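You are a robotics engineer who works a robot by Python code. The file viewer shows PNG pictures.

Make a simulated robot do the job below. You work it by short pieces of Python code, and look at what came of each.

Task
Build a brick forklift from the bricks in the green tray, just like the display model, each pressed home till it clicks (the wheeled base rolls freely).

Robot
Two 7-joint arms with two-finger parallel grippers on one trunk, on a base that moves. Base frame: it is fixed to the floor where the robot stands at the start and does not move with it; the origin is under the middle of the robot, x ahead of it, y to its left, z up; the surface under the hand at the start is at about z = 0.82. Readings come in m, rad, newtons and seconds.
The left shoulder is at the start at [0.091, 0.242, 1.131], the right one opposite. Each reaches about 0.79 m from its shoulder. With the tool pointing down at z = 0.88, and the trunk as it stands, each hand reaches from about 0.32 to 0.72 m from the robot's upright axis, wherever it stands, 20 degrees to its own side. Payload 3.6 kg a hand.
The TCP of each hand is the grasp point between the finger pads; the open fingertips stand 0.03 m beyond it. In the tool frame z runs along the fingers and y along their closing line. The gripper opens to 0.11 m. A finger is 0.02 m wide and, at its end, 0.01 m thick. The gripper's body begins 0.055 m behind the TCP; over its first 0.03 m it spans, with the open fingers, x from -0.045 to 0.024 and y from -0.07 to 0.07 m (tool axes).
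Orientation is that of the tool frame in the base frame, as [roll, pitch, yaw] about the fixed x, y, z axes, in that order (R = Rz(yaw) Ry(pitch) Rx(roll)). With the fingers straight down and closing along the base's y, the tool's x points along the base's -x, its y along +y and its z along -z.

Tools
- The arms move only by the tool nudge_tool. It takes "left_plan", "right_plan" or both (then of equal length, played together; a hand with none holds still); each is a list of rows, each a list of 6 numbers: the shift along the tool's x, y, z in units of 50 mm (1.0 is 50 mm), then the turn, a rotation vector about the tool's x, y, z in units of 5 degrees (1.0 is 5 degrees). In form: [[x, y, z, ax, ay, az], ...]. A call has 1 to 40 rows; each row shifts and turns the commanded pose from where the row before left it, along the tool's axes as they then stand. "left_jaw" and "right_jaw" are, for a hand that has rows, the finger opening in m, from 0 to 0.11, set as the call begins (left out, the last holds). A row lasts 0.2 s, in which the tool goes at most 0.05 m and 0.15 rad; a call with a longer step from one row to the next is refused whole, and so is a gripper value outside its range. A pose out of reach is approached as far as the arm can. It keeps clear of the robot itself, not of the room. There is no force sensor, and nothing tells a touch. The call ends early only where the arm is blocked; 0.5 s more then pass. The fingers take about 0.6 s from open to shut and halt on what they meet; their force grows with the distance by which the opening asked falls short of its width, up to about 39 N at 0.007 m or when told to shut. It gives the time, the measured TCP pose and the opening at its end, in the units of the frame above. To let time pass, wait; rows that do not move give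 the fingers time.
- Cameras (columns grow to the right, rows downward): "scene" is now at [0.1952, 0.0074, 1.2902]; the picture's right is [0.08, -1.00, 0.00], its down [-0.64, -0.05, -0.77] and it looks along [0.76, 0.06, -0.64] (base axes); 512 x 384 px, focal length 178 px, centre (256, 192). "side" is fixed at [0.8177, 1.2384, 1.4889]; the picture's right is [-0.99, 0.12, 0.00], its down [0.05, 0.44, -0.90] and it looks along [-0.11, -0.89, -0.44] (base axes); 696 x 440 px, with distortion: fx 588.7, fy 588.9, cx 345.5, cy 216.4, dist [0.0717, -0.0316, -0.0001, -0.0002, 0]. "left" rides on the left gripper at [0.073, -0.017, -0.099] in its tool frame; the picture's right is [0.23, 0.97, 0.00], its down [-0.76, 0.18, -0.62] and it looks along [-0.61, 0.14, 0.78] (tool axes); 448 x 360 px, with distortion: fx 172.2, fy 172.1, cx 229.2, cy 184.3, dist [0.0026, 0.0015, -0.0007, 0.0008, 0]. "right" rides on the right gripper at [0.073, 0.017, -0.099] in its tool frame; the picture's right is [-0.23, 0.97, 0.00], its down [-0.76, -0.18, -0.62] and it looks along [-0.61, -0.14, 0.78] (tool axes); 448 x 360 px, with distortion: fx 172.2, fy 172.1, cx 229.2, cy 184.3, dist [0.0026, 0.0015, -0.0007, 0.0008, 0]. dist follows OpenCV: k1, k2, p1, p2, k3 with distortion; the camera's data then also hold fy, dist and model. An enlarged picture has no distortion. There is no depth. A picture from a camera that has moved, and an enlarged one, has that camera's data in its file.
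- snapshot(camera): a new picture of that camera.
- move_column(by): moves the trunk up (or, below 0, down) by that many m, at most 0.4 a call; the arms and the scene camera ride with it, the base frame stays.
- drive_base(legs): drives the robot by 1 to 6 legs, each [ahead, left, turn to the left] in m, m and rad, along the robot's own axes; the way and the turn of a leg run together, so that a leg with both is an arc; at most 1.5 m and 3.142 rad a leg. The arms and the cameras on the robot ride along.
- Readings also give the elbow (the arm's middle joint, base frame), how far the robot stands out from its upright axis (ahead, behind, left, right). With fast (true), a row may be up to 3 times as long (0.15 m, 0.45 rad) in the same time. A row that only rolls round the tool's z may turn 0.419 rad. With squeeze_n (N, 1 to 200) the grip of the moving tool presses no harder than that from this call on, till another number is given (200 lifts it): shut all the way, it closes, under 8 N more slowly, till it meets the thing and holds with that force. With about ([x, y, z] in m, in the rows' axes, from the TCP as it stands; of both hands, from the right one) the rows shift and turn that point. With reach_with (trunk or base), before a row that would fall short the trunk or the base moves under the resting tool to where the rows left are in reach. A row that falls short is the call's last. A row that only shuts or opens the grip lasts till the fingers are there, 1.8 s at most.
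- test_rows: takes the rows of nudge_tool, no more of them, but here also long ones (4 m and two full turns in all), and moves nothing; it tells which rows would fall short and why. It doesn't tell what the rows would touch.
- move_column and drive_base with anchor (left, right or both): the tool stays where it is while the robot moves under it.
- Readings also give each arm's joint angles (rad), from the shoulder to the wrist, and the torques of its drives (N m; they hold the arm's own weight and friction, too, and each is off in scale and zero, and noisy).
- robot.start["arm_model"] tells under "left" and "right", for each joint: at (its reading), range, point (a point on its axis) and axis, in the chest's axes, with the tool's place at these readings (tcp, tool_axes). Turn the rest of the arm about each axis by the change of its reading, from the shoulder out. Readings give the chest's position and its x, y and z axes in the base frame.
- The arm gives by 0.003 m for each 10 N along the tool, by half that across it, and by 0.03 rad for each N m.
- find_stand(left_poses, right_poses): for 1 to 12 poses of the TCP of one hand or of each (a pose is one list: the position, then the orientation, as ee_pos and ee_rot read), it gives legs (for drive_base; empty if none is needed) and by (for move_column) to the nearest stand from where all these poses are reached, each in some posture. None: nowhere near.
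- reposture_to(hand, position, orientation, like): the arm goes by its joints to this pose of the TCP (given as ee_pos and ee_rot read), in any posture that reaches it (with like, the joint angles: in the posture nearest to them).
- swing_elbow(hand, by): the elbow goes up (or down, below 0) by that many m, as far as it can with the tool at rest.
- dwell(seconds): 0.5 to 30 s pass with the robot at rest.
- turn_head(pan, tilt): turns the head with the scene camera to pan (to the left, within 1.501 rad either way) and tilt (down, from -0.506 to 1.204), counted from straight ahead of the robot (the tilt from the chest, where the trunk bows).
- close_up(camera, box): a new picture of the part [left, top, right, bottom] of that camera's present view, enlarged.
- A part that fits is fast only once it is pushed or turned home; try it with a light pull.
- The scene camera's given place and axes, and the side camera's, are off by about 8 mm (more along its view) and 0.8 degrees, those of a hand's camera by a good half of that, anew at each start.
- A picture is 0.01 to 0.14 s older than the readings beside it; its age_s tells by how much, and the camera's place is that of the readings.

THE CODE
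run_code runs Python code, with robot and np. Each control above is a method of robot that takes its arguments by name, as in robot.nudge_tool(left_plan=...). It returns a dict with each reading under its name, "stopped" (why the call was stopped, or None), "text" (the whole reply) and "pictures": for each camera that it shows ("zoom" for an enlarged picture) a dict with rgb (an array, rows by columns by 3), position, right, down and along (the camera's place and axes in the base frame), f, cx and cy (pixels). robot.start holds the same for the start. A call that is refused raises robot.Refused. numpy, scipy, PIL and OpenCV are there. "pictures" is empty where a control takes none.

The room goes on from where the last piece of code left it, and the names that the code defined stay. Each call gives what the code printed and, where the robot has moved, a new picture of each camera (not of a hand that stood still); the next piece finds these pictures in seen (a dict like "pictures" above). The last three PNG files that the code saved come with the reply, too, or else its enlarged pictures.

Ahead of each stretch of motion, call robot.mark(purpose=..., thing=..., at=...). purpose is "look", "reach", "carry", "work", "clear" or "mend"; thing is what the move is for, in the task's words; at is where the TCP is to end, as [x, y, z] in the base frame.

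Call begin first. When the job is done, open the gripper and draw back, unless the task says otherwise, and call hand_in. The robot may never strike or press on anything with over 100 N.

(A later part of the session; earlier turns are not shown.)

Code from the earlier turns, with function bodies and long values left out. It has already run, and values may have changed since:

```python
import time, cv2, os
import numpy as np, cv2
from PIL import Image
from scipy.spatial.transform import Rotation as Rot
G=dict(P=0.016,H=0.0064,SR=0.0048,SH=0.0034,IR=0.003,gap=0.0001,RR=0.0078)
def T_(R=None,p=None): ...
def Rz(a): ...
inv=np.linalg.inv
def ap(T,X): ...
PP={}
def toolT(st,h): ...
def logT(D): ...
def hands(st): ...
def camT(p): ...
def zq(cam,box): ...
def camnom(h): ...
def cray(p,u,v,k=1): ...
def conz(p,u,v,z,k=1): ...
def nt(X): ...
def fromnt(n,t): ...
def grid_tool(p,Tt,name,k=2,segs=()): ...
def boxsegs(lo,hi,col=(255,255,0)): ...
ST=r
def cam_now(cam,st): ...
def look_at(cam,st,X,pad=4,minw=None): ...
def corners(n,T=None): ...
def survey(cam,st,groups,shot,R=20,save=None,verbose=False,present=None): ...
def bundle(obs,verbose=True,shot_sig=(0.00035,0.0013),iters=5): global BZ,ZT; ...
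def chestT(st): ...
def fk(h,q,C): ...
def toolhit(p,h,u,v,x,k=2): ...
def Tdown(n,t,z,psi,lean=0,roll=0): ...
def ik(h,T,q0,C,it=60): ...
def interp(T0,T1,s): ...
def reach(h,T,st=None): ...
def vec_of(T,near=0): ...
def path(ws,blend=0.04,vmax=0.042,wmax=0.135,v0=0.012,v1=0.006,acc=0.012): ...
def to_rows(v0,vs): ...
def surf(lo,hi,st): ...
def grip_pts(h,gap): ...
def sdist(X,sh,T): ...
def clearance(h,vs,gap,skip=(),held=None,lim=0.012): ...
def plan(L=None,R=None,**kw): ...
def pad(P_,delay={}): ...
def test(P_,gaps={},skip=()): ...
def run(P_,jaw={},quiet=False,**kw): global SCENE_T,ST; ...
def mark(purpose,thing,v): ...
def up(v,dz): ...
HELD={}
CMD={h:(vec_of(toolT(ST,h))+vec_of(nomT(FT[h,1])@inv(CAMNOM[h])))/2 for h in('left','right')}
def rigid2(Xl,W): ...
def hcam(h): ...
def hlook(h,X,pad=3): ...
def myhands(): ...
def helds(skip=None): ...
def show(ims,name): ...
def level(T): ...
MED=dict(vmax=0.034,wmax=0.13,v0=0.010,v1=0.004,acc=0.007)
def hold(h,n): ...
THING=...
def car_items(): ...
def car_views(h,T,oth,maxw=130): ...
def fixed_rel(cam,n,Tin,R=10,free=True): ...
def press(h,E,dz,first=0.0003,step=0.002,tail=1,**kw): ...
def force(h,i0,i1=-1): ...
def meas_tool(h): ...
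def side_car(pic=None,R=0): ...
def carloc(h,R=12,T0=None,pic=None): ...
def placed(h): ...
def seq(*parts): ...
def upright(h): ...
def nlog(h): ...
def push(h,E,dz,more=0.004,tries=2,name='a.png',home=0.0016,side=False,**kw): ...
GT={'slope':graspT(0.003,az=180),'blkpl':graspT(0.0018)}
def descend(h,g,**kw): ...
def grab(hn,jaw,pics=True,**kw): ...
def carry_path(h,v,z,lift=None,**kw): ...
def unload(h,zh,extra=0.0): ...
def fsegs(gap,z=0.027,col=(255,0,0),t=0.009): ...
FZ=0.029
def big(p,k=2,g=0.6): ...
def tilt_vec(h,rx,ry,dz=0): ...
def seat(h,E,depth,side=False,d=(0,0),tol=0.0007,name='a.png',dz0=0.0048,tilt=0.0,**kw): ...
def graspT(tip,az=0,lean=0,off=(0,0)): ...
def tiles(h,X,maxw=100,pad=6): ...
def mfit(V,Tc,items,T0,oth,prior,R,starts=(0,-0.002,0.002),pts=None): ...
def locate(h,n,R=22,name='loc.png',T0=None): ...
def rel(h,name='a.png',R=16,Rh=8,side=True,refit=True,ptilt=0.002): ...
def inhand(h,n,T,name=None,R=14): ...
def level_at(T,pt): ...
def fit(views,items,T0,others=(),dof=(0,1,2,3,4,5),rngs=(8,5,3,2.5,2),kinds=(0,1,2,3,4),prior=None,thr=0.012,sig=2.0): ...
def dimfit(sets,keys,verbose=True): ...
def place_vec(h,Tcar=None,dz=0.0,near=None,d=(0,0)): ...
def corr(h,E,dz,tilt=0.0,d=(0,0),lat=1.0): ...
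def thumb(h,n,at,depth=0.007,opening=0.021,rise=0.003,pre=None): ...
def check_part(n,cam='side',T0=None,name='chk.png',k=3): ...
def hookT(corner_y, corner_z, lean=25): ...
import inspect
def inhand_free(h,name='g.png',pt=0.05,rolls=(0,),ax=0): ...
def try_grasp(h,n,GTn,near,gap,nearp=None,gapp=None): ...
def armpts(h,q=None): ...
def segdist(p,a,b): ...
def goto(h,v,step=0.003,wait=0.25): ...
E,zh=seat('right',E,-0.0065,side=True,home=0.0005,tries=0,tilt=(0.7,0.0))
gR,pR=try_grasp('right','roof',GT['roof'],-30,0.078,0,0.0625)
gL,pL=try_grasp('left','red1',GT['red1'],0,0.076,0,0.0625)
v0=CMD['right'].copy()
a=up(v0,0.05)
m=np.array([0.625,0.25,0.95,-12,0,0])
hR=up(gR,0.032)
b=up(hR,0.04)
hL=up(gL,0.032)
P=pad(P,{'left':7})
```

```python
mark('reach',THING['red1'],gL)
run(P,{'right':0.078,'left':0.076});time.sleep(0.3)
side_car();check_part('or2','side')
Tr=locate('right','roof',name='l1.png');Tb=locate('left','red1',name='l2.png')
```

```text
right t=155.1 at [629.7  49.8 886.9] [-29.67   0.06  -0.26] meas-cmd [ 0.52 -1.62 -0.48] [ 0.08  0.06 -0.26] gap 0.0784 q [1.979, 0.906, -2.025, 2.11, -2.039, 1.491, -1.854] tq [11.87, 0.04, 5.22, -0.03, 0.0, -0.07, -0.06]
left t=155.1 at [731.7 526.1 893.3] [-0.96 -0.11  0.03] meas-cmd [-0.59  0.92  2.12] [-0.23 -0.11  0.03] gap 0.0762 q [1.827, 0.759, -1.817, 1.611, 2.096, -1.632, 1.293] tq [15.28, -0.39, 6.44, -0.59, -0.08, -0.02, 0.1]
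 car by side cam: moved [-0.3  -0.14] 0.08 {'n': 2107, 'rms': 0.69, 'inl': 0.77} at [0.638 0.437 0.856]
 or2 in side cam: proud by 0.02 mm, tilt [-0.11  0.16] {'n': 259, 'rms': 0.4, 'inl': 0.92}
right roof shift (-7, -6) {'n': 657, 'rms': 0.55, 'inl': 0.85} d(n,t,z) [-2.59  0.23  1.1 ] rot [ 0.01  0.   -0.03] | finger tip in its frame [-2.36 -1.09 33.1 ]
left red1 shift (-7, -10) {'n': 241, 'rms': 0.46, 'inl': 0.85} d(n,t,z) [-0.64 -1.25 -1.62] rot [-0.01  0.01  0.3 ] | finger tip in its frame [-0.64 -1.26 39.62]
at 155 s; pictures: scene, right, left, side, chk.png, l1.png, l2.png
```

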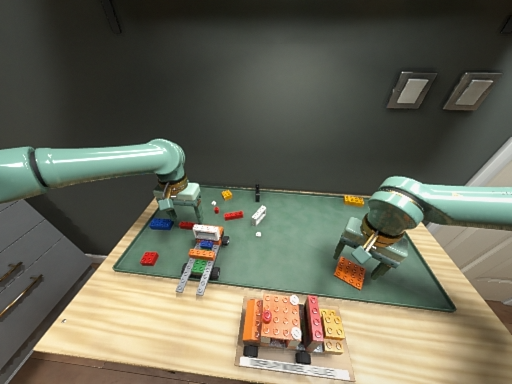

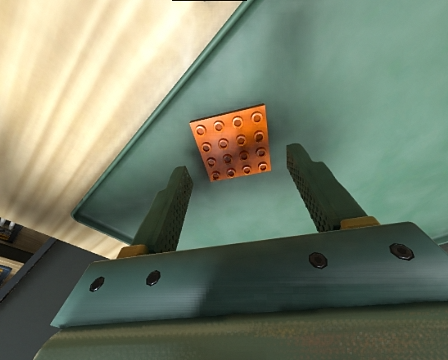

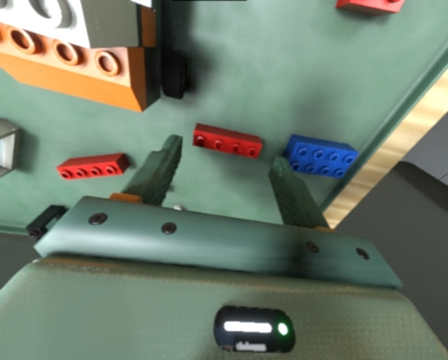

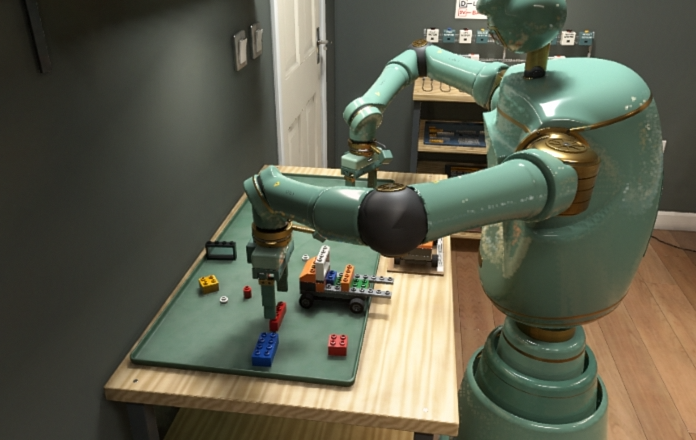

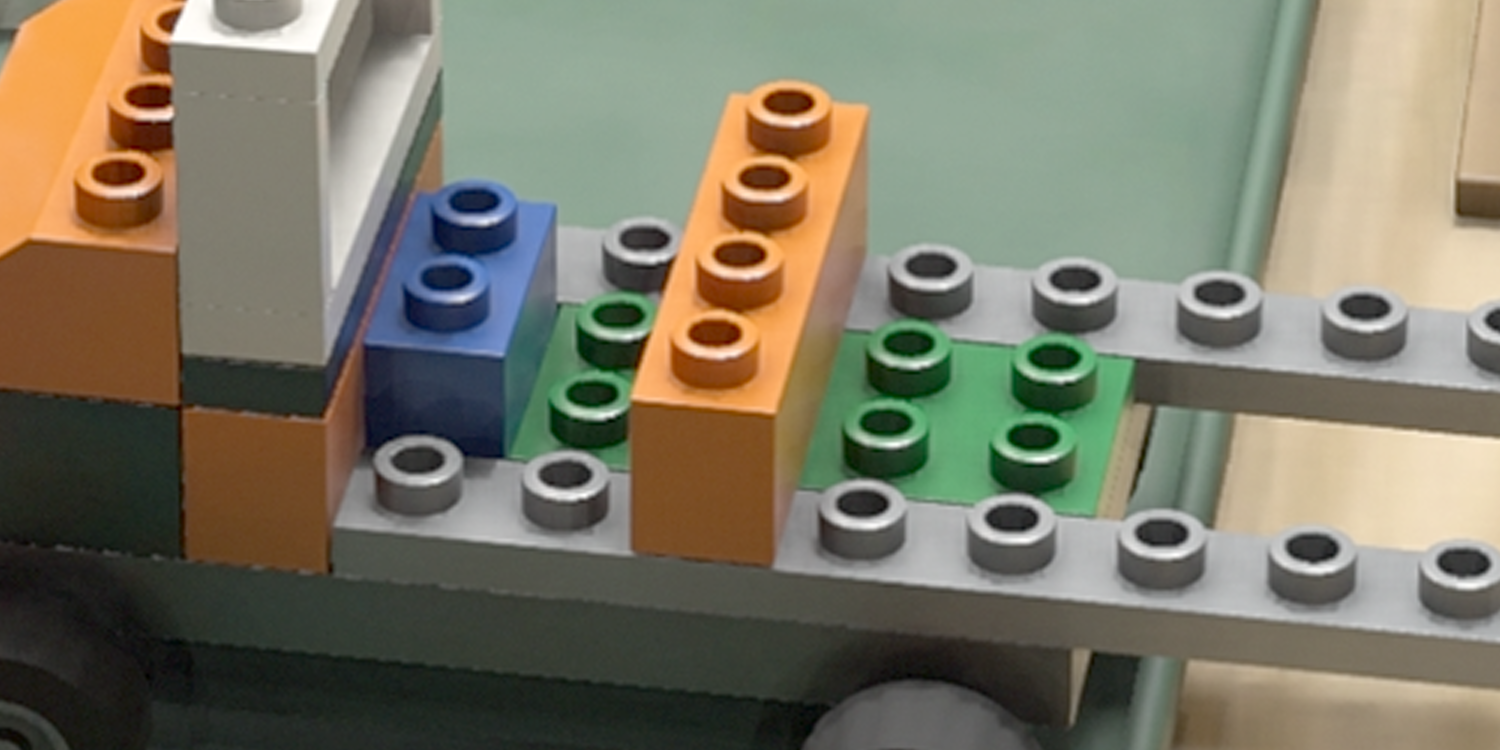

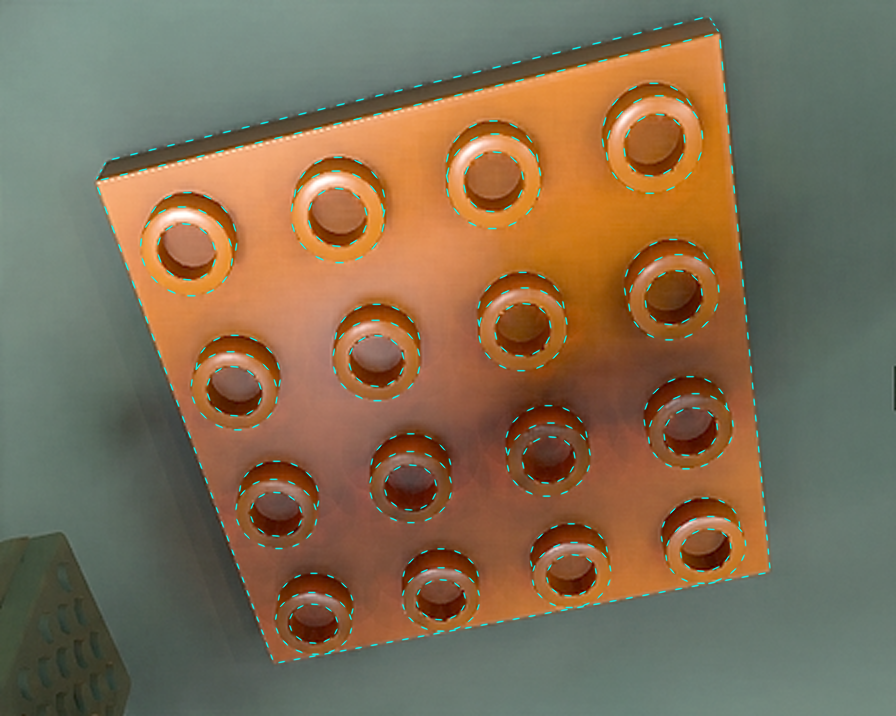

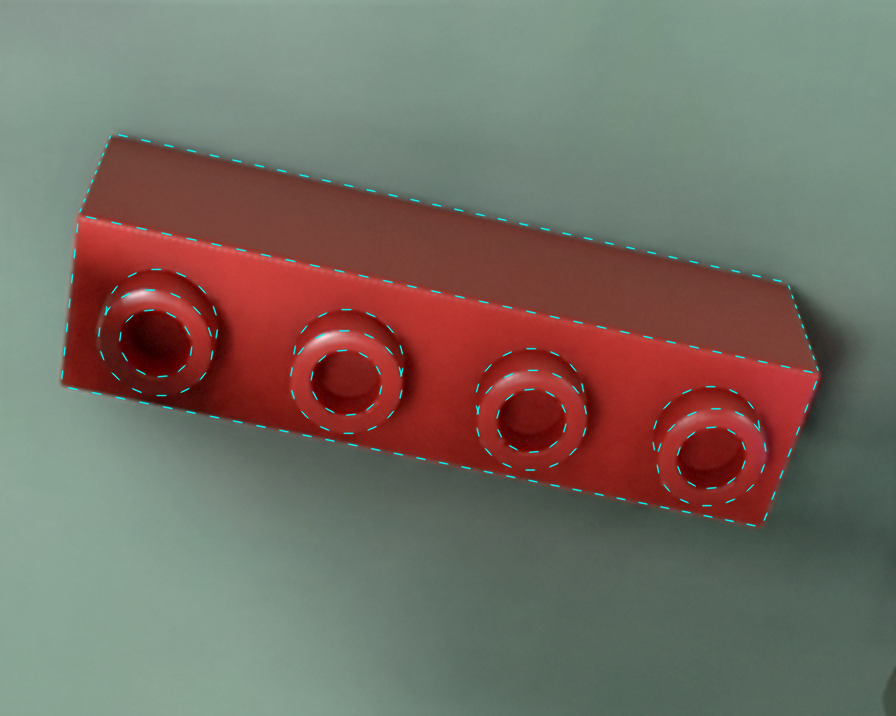

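```python
def pick(h,n,T,near,tol=0.002,name='l1.png'):
    g=vec_of(level(T)@GT[n],near);mark('reach',THING[n],g)
    run({h:descend(h,g)});time.sleep(0.3)
    T=locate(h,n,name=name,T0=T,R=12);e=(inv(level(T)@GT[n])@Tdown(*CMD[h]))[:3,3];print('tool vs wanted',np.round(e*1000,2))
    if np.abs(e).max()<tol:
        grab({h:(n,T)},{h:0.0});return True
    return T
r=pick('left','red1',Tb,0)
if r is True:
    upright('left');v=place_vec('left',dz=0.010,near=0);print(v)
    a=CMD['left'].copy();a[2]=0.94;m=np.array([0.62,0.53,0.95,-1,0,0]);b=v.copy();b[2]=0.95
    P={'left':path([CMD['left'],a,m,b,v],**MED,blend=0.03)}
    ok=test(P);print(clearance('left',P['left'],0.0626,held=HELD['left'],lim=0.025))
```

```text
left t=156.3 at [730.3 525.5 858.6] [-0.33 -0.11  0.03] meas-cmd [-1.36  1.61  1.04] [ 0.1  -0.11  0.03] gap 0.0762 q [1.756, 0.745, -1.82, 1.588, 2.019, -1.566, 1.278] tq [15.18, -0.01, 6.33, 0.03, -0.14, 0.04, 0.06]
left red1 shift (1, 0) {'n': 221, 'rms': 0.72, 'inl': 0.64} d(n,t,z) [-0.31  0.2   0.4 ] rot [-0.    0.01 -0.15] | finger tip in its frame [-0.32  0.19  5.6 ]
tool vs wanted [-0.31 -0.19  0.4 ]
left t=157.3 at [730.5 525.6 858.6] [-0.44  0.23 -0.09] meas-cmd [-1.16  1.66  1.04] [-0.01  0.23 -0.09] gap 0.0629 q [1.756, 0.747, -1.82, 1.593, 2.011, -1.562, 1.281] tq [15.15, -0.65, 6.57, -0.29, -0.08, 0.0, 0.11]
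in hand left red1 (0, 1) {'n': 184, 'rms': 0.83, 'inl': 0.56} p(mm)=[ 0.49  0.34 34.14] rpy=[-1.7998e+02  1.0000e-02  1.2000e-01] tip above its foot 5.1
[ 0.5830086   0.43868423  0.90677415 -1.95648828 -0.         -0.        ]
rows 13 every row is in reach
 clear left {'base': (6.6, 'held', 12.0)}
{'tray': (16.9, 'finger', 0.0), 'blue24': (23.8, 'finger', 0.0), 'base': (6.6, 'held', 12.0)}
at 157 s; pictures: scene, left, side, l1.png, g_left.png
```

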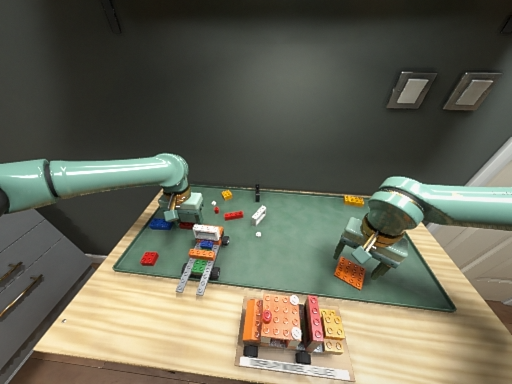

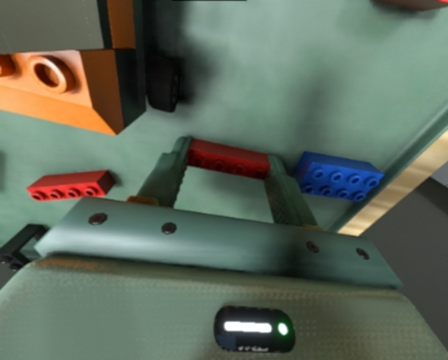

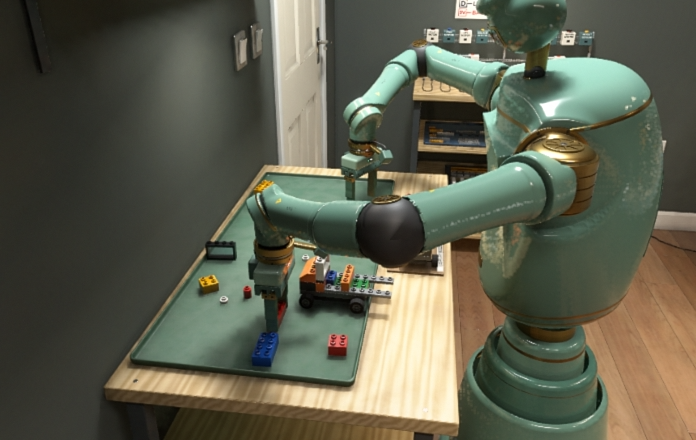

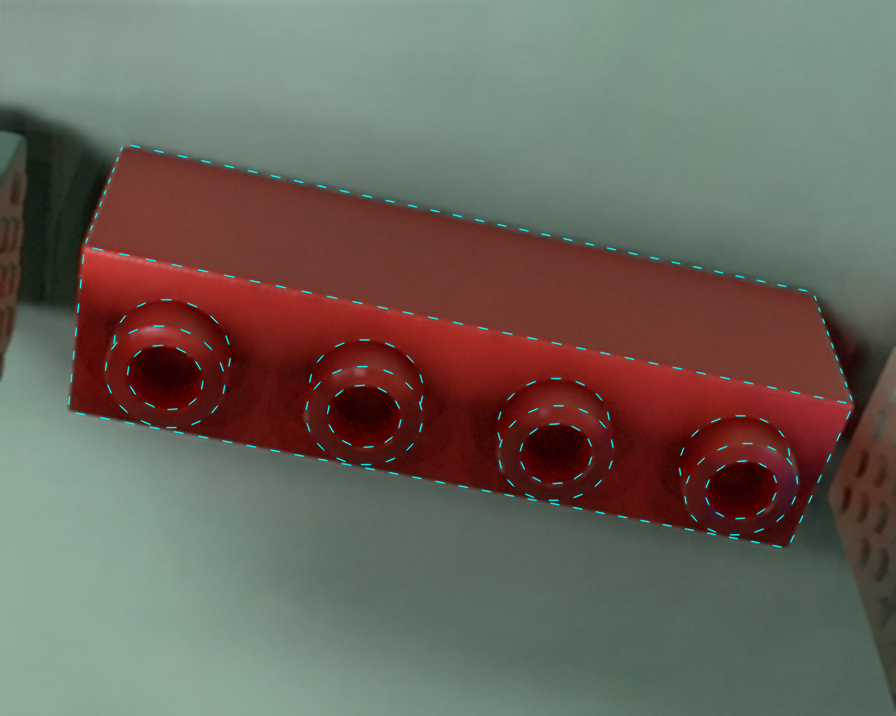

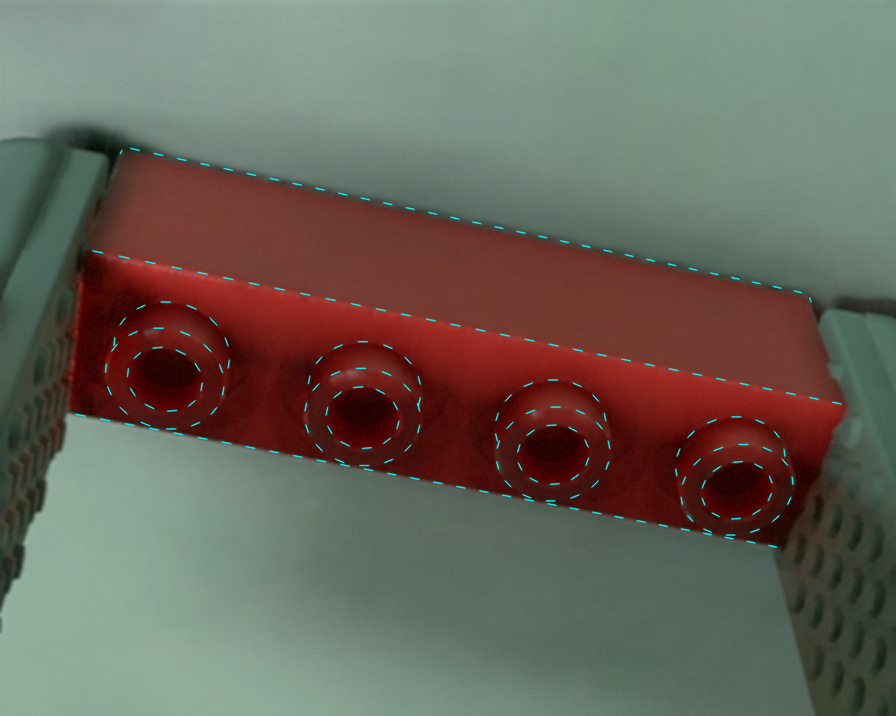

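```python
mark('carry',THING['red1'],place_vec('left',near=0))
run(P);time.sleep(0.3)
E=rel('left')
```

```text
left t=160.3 at [583.5 438.8 908.8] [-1.93 -0.23  0.38] meas-cmd [0.47 0.16 2.03] [ 0.02 -0.23  0.38] gap 0.0629 q [1.972, 0.759, -1.906, 2.239, 2.033, -1.578, 1.869] tq [11.78, -0.67, 5.84, -0.47, -0.1, 0.05, 0.05]
 car in left (-2, -8) {'n': 1050, 'rms': 0.77, 'inl': 0.71} vs map: d [ 0.86  0.53 -1.25] rot [-0.25  0.09  0.04]
 held red1 (0, 1) {'n': 204, 'rms': 0.57, 'inl': 0.78} moved in the grip [-0.19 -0.06 -0.1 ] [0.   0.03 0.06] tip above its foot 5.2
 => hand cam: part - slot (mm) [-1.08 -0.69 11.23] rot (deg) [ 0.25 -0.06  0.03]
 => side cam: part - slot (mm) [-0.82 -0.69 11.43] rot [ 0.25 -0.06  0.02] 0.94 33 | car vs map [ 0.14 -0.87  0.56] [-0.03  0.02  0.05] 0.73
at 160 s; pictures: scene, left, side, a.png
```

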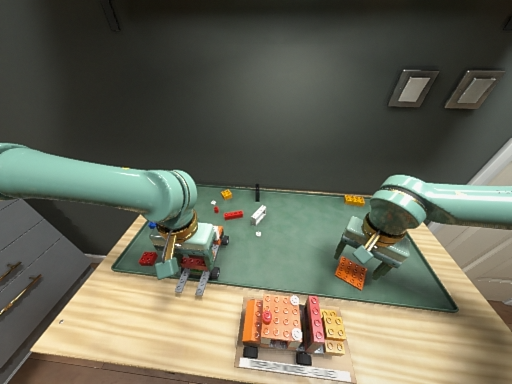

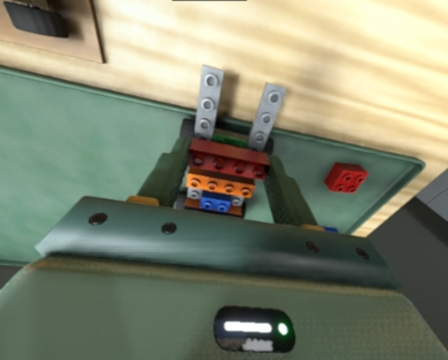

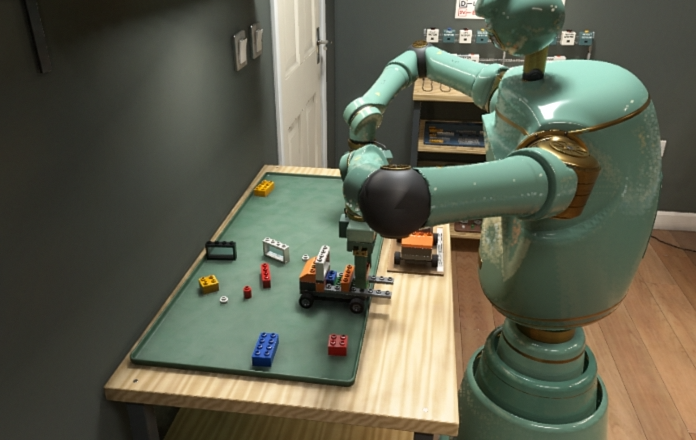

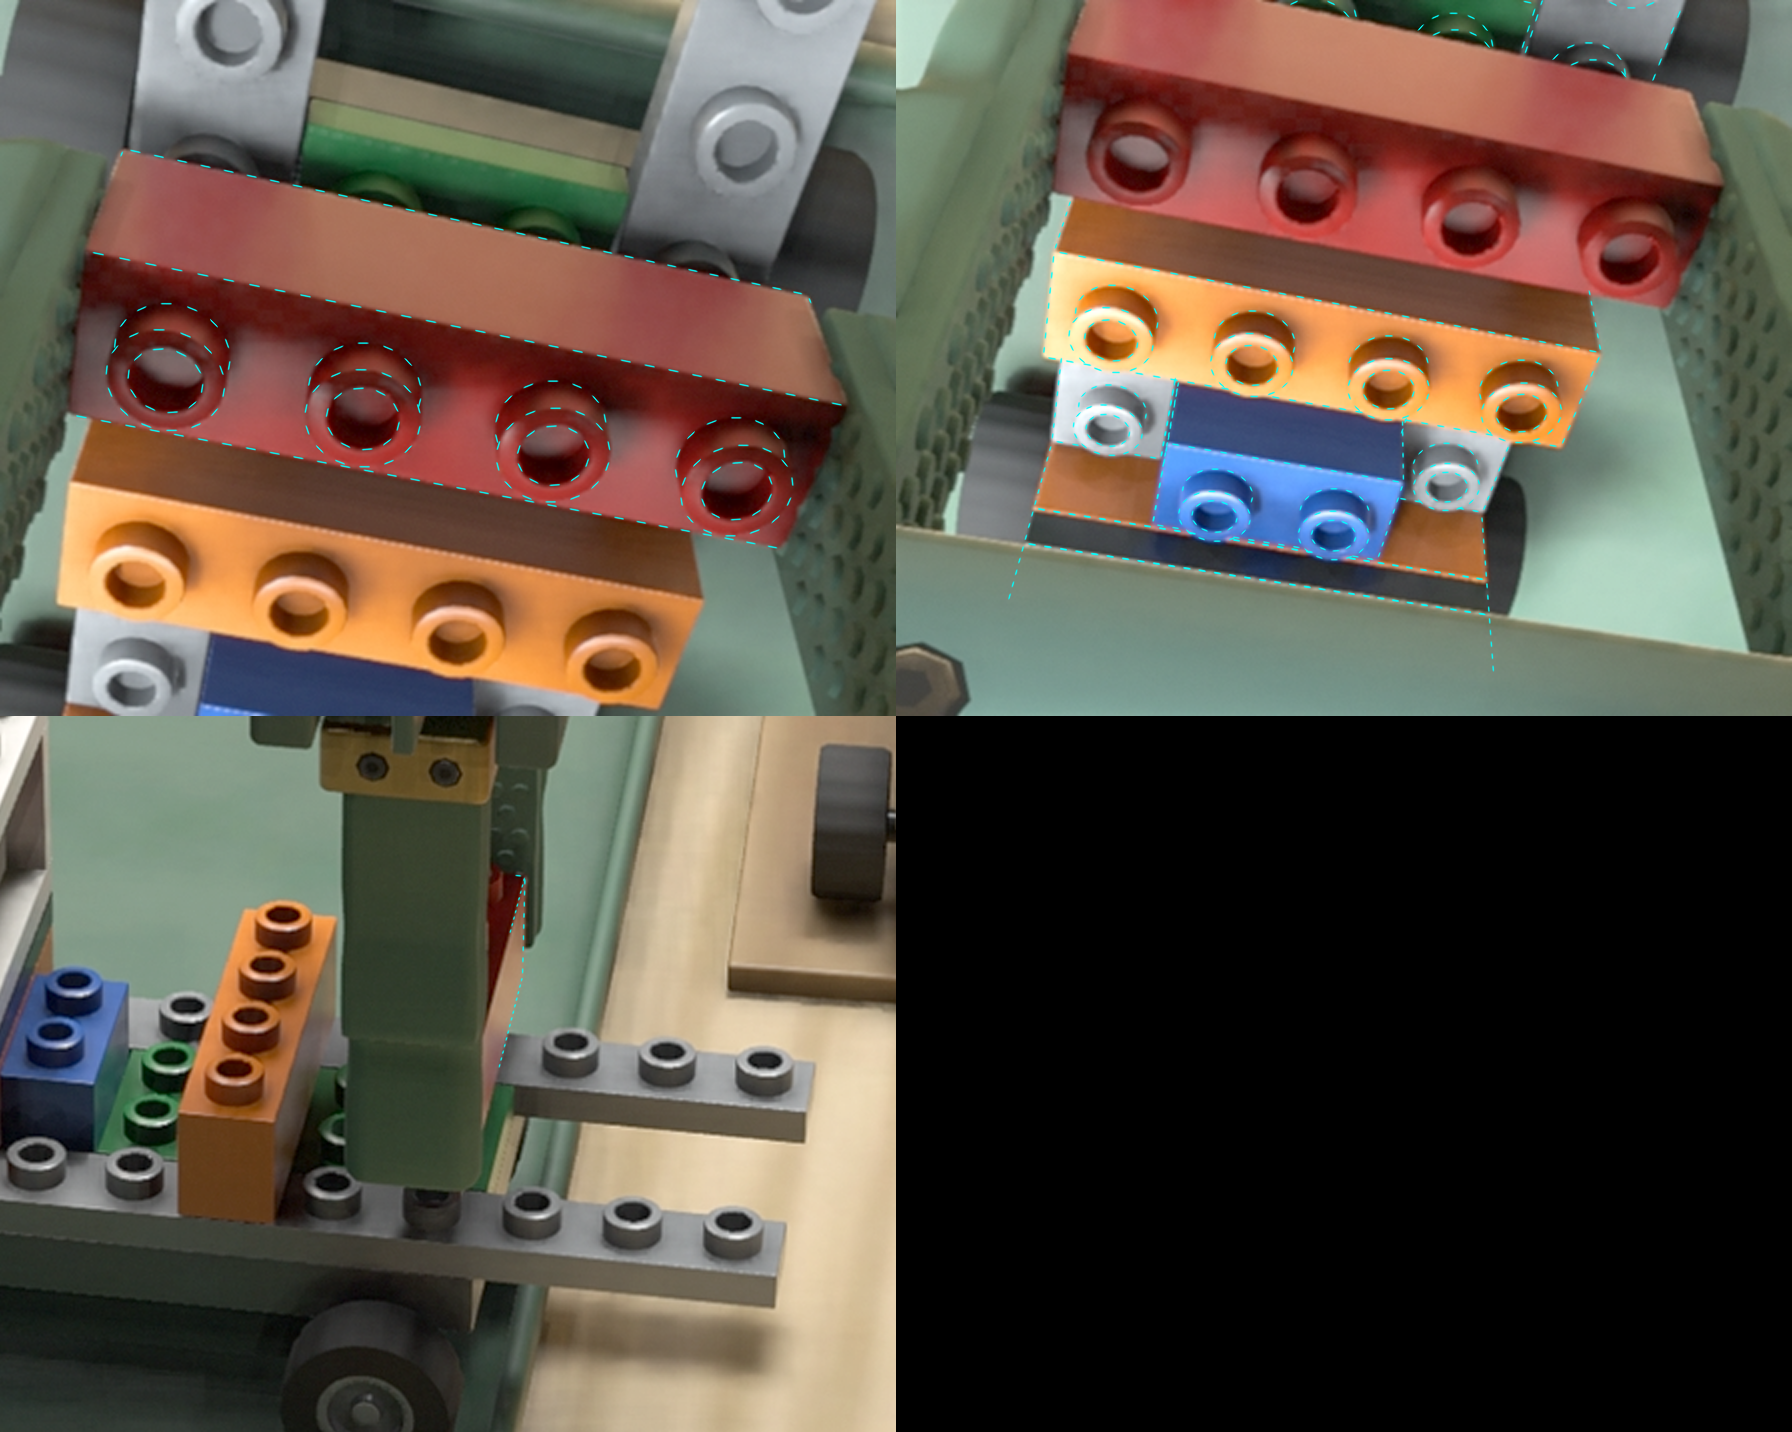

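```python
E,zh=seat('left',E,-0.0025,side=True,home=0.0005,tries=0,tilt=(0.5,0.0))
def car_pitch(name='cp.png'):
    T0=PP['base'];p=look_at('side',ST,np.vstack([ap(T0@t,s.E[::9]) for s,t in car_items()]));Tc=camT(p);oth=hands(ST)+helds();it=car_items()
    T,info=fit([(p,Tc)],it,T0,oth,rngs=(8,6,4,2.5,2),prior=[0.003,0.001,0.002,0.002,0.03,0.01]);D=inv(T0)@T
    print('car now: d',np.round(D[:3,3]*1000,2),'rot',np.round(np.degrees(logT(D)[3:]),2),info)
    if name: Image.fromarray(big(p,2)).save(name)
    return D
car_pitch()
```

```text
car in left (-4, -3) {'n': 980, 'rms': 0.64, 'inl': 0.73} vs map: d [ 1.02  0.94 -1.2 ] rot [-0.43  0.05  0.02]
 held red1 0 {'n': 208, 'rms': 0.6, 'inl': 0.81} moved in the grip [-0.03 -0.01 -0.01] [-0.    0.03 -0.  ] tip above its foot 5.3
 => hand cam: part - slot (mm) [-0.27 -0.48  4.7 ] rot (deg) [0.3  0.01 0.02]
 => side cam: part - slot (mm) [-0.02 -0.48  5.03] rot [0.3  0.01 0.02] 0.93 30 | car vs map [ 0.13 -0.85  0.55] [-0.03  0.02  0.06] 0.74
left t=162.5 at [581.4 439.1 897.7] [-1.82 -0.06  0.21] meas-cmd [-0.37  1.46  4.55] [ 0.18 -0.06  0.33] gap 0.063 q [1.944, 0.754, -1.915, 2.239, 1.991, -1.564, 1.876] tq [9.22, -1.45, 4.37, 0.0, -0.1, 0.27, 0.08]
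force [-0.6  2.1  8.2] cmd dz -2.5
 car in left (-7, -14) {'n': 543, 'rms': 1.42, 'inl': 0.19} vs map: d [ 0.81  1.49 -6.61] rot [-0.33 -0.03 -0.38]
 held red1 (0, 0) {'n': 203, 'rms': 0.64, 'inl': 0.73} moved in the grip [-0.01  0.    0.04] [0.   0.03 0.01] tip above its foot 5.2
 => hand cam: part - slot (mm) [ 0.13 -0.27  2.87] rot (deg) [0.21 0.12 0.41]
 => side cam: part - slot (mm) [ 0.65 -0.27  2.78] rot [0.21 0.13 0.41] 1.0 8 | car vs map [-0.34  1.11 -0.12] [0.01 0.17 0.18] 0.2
car now: d [-0.25  0.66  0.38] rot [-0.01  0.44  0.25] {'n': 798, 'rms': 1.17, 'inl': 0.2}
at 163 s; pictures: scene, left, side, a.png, cp.png
```

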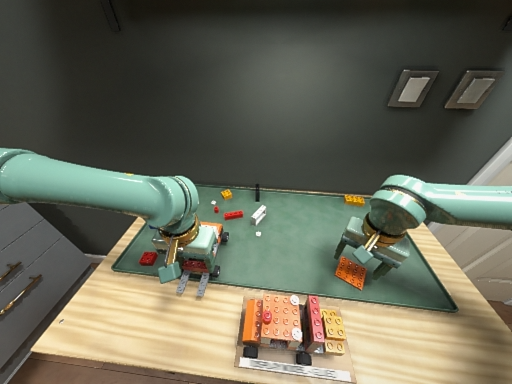

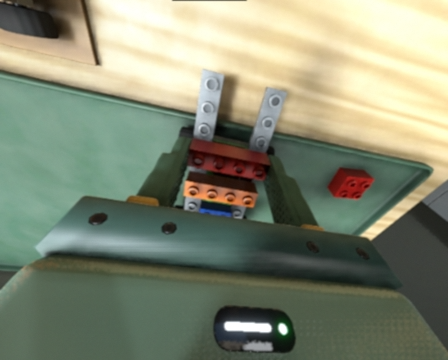

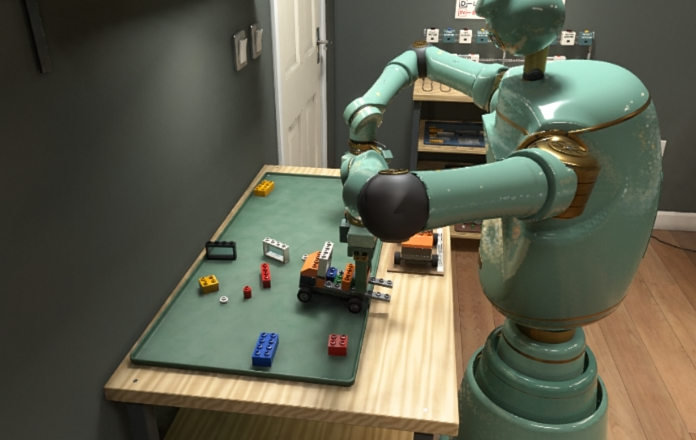

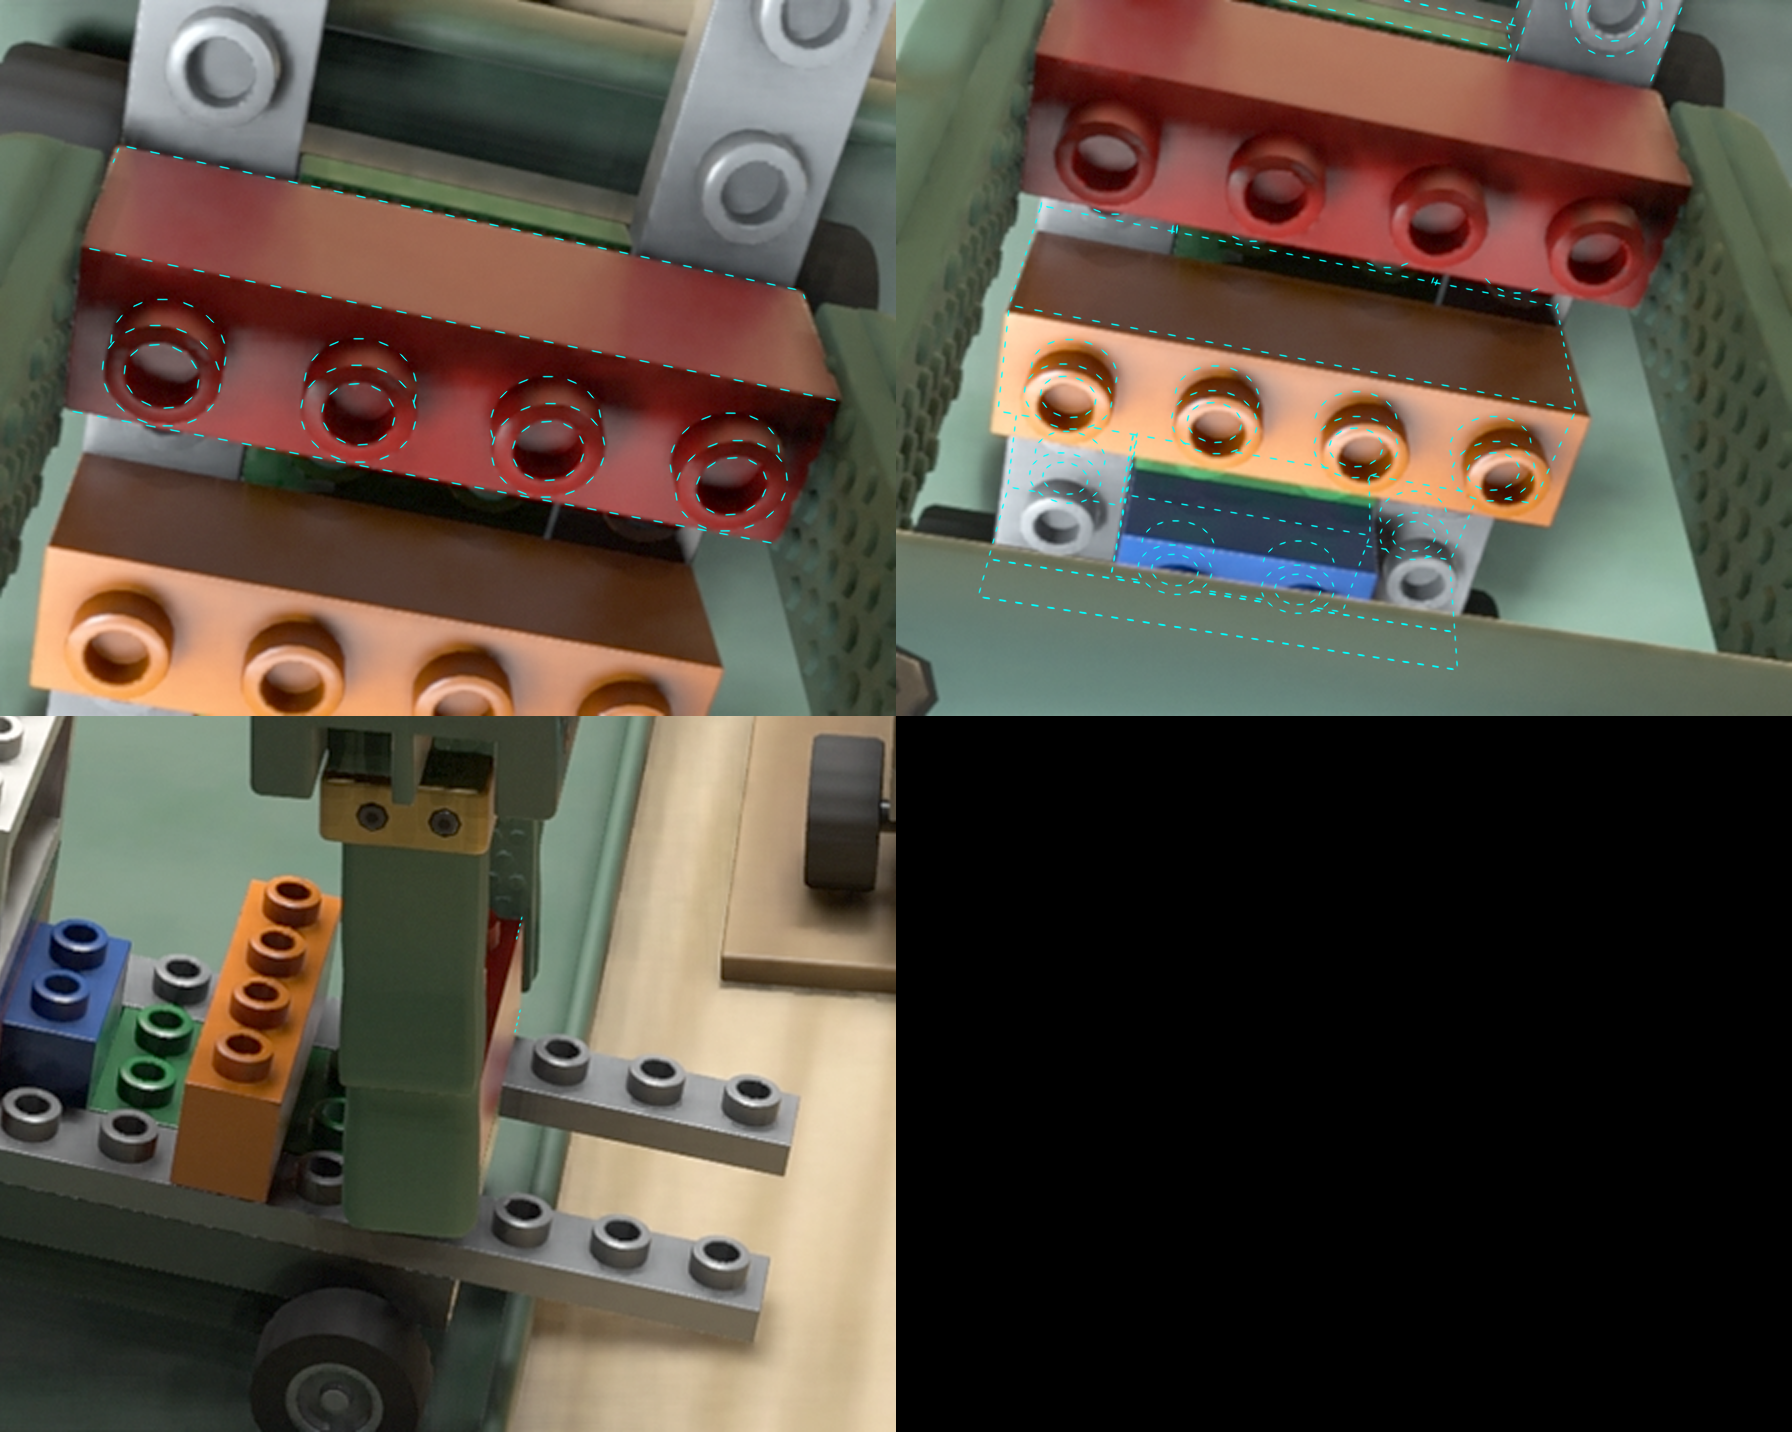

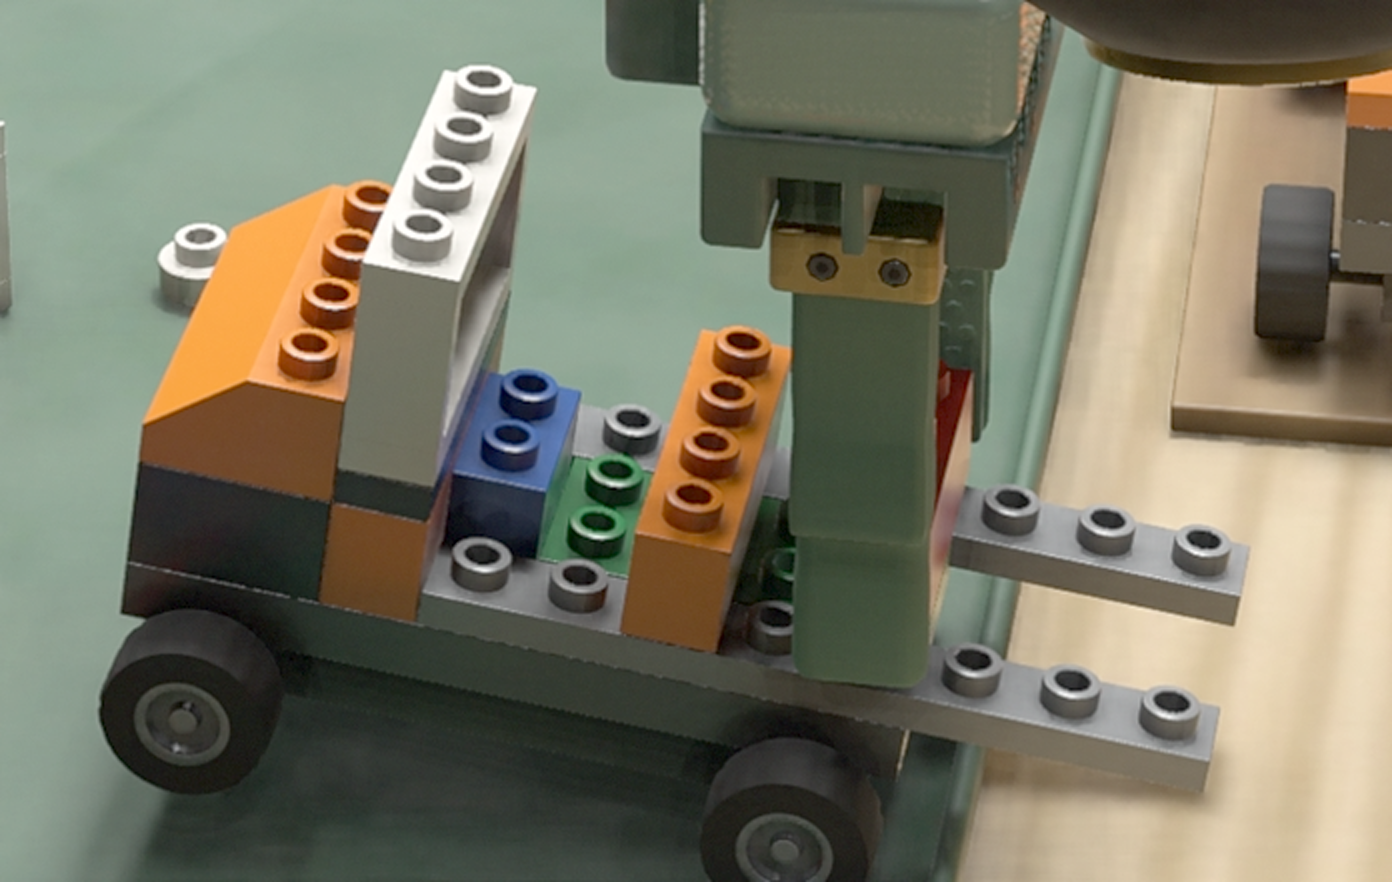

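```python
robot.mark(purpose='mend',thing='wheeled base',at=[float(x) for x in Tdown(*up(CMD['left'],0.0036))[:3,3]])
v0=CMD['left'].copy()
run({'left':[up(v0,0.0012),up(v0,0.0024),up(v0,0.0036),up(v0,0.0036)]});time.sleep(0.3)
def car_pitch(name='cp.png',starts=(0,)):
    T0=PP['base'];p=look_at('side',ST,np.vstack([ap(T0@t,s.E[::9]) for s,t in car_items()]));Tc=camT(p);oth=hands(ST)+helds();it=car_items();best=None
    for a in starts:
        c=np.array([0.0495,0,-0.0188]);Ts=T0@T_(None,c+[-np.radians(a)*0.029,0,0])@T_(Rot.from_euler('y',a,degrees=True).as_matrix(),[0,0,0])@T_(None,-c)
        T,info=fit([(p,Tc)],it,Ts,oth,rngs=(8,6,4,2.5,2),prior=[0.003,0.001,0.002,0.002,0.03,0.01])
        if best is None or info['inl']>best[1]['inl']: best=(T,info)
    T,info=best;D=inv(T0)@T
    print('car now: d',np.round(D[:3,3]*1000,2),'rot',np.round(np.degrees(logT(D)[3:]),2),info)
    if name: Image.fromarray(big(p,2)).save(name)
    return T
Tcar=car_pitch(starts=(0,1,2,3,4,5,6))
```

```text
left t=163.7 at [580.9 438.5 899.6] [-1.82 -0.17  0.21] meas-cmd [-0.93  0.81  2.85] [ 0.18 -0.17  0.33] gap 0.063 q [1.948, 0.756, -1.915, 2.241, 1.997, -1.566, 1.878] tq [11.45, -1.2, 5.55, -0.05, -0.08, 0.05, 0.09]
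car now: d [ 0.84 -1.2   0.87] rot [-0.05  0.03 -0.07] {'n': 1788, 'rms': 0.69, 'inl': 0.74}
at 164 s; pictures: scene, side, cp.png
```

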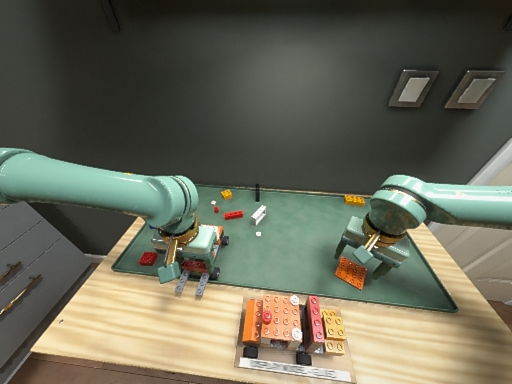

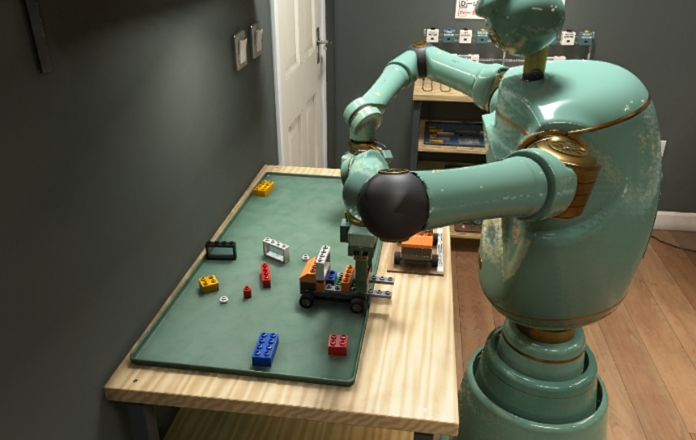

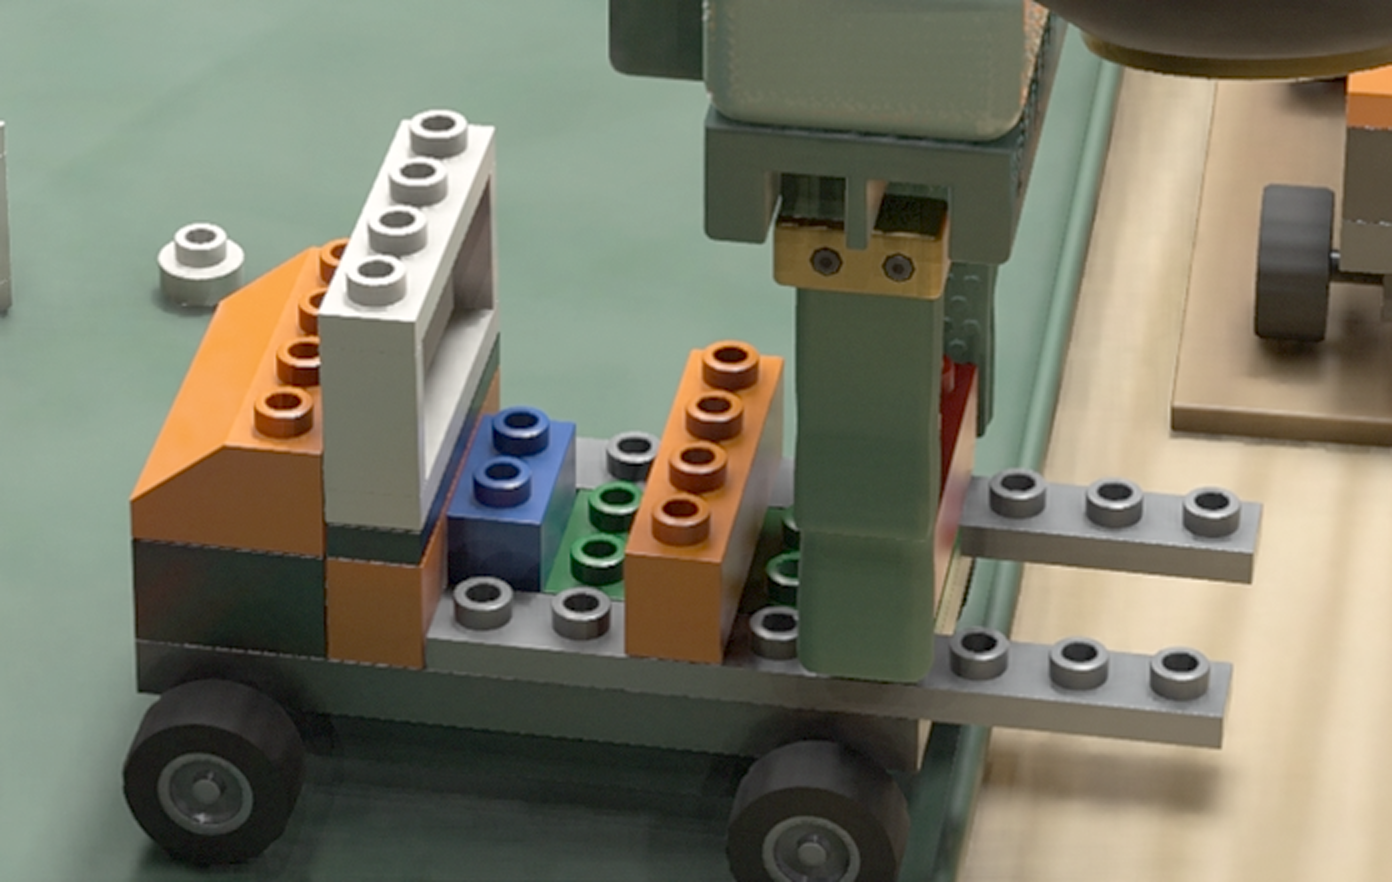

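```python
side_car()
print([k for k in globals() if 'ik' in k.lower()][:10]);
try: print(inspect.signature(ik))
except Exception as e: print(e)
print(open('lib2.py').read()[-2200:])
from scipy.spatial import cKDTree
def holdT(side,lean,x=-0.045,z=None,y=None,az=None):
    """shut fingertips, lower corner on the end stud of the slope brick; side=+1 robot's right"""
    z=6*G['H']+G['SH'] if z is None else z;y=side*0.024 if y is None else y
    az=-90 if az is None else az   # camera toward car -y (robot's left)
    l=lean*(1 if np.sign(az)==side else -1)
    R=Rz(np.radians(az+180))@np.diag([-1.,1,-1])@Rot.from_euler('y',-np.radians(l)).as_matrix()
    cs=[np.array([s*0.0085,0,FZ-0.0007]) for s in(1,-1)];c=min(cs,key=lambda c:(R@c)[2])
    return T_(R,np.array([x,y,z])-R@c)
def handgap(vL,gL,vR,gR):
    A,la=grip_pts('left',gL);B,lb=grip_pts('right',gR);A=ap(Tdown(*vL),A);B=ap(Tdown(*vR),B);d,i=cKDTree(B).query(A);j=d.argmin()
    return round(float(d[j])*1000),str(la[j]),str(lb[i[j]])
for lean in (35,45,55):
    hv=vec_of(PP['base']@holdT(1,lean),-90);print(lean,np.round(hv,4),reach('right',Tdown(*hv)),clearance('right',[hv],0.0,lim=0.03),handgap(CMD['left'],0.063,hv,0))
```

```text
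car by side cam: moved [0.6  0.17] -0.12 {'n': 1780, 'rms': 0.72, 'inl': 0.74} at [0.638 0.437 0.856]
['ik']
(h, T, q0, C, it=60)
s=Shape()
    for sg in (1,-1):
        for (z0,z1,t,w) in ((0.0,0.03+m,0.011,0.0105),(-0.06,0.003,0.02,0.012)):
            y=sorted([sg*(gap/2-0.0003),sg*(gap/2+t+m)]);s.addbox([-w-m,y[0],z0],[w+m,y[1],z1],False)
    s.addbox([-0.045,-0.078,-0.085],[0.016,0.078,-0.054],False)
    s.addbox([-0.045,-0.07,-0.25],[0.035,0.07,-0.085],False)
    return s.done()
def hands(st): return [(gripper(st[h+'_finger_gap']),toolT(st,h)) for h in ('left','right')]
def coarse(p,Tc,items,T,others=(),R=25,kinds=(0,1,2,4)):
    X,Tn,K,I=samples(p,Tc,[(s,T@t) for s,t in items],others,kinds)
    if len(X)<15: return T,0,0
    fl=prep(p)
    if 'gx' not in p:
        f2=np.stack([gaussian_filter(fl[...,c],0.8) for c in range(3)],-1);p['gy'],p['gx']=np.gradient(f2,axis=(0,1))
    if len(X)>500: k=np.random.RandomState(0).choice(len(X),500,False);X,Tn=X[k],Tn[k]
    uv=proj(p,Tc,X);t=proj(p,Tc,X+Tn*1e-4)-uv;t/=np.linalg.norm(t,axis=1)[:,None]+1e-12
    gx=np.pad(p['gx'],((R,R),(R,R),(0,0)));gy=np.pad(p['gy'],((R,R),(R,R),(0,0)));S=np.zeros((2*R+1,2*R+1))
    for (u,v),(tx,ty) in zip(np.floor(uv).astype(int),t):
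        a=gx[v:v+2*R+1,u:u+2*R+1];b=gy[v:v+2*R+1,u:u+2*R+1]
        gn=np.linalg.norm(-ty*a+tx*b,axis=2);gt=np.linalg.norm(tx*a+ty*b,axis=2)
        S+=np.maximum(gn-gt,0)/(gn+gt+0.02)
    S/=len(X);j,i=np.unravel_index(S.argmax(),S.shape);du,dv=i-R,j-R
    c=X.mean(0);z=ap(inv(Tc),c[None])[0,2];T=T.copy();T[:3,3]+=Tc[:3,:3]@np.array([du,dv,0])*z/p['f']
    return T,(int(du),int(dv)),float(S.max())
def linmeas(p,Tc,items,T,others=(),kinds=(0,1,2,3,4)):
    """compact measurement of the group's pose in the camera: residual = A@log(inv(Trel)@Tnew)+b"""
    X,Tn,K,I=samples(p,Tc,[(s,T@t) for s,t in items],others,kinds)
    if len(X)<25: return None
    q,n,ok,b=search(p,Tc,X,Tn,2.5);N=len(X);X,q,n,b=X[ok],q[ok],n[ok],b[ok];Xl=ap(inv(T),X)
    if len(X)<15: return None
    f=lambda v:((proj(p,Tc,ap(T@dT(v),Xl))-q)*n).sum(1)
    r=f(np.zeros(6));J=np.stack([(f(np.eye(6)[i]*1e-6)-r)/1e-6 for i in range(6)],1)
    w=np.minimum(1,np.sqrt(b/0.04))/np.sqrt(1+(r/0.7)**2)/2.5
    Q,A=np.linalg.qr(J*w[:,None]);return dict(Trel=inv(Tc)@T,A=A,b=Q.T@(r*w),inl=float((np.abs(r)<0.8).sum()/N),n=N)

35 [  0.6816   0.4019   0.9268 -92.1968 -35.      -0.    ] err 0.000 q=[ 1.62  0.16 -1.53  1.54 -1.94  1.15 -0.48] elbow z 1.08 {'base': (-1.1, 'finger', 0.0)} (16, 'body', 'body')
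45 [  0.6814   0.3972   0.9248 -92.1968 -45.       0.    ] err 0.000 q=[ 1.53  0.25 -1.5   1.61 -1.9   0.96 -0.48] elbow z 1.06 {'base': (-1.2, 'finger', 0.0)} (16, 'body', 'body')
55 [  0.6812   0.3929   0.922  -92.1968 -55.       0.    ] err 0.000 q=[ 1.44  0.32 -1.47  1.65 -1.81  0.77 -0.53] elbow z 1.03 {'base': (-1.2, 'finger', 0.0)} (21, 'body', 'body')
at 164 s; pictures: 656_zoom.png
```

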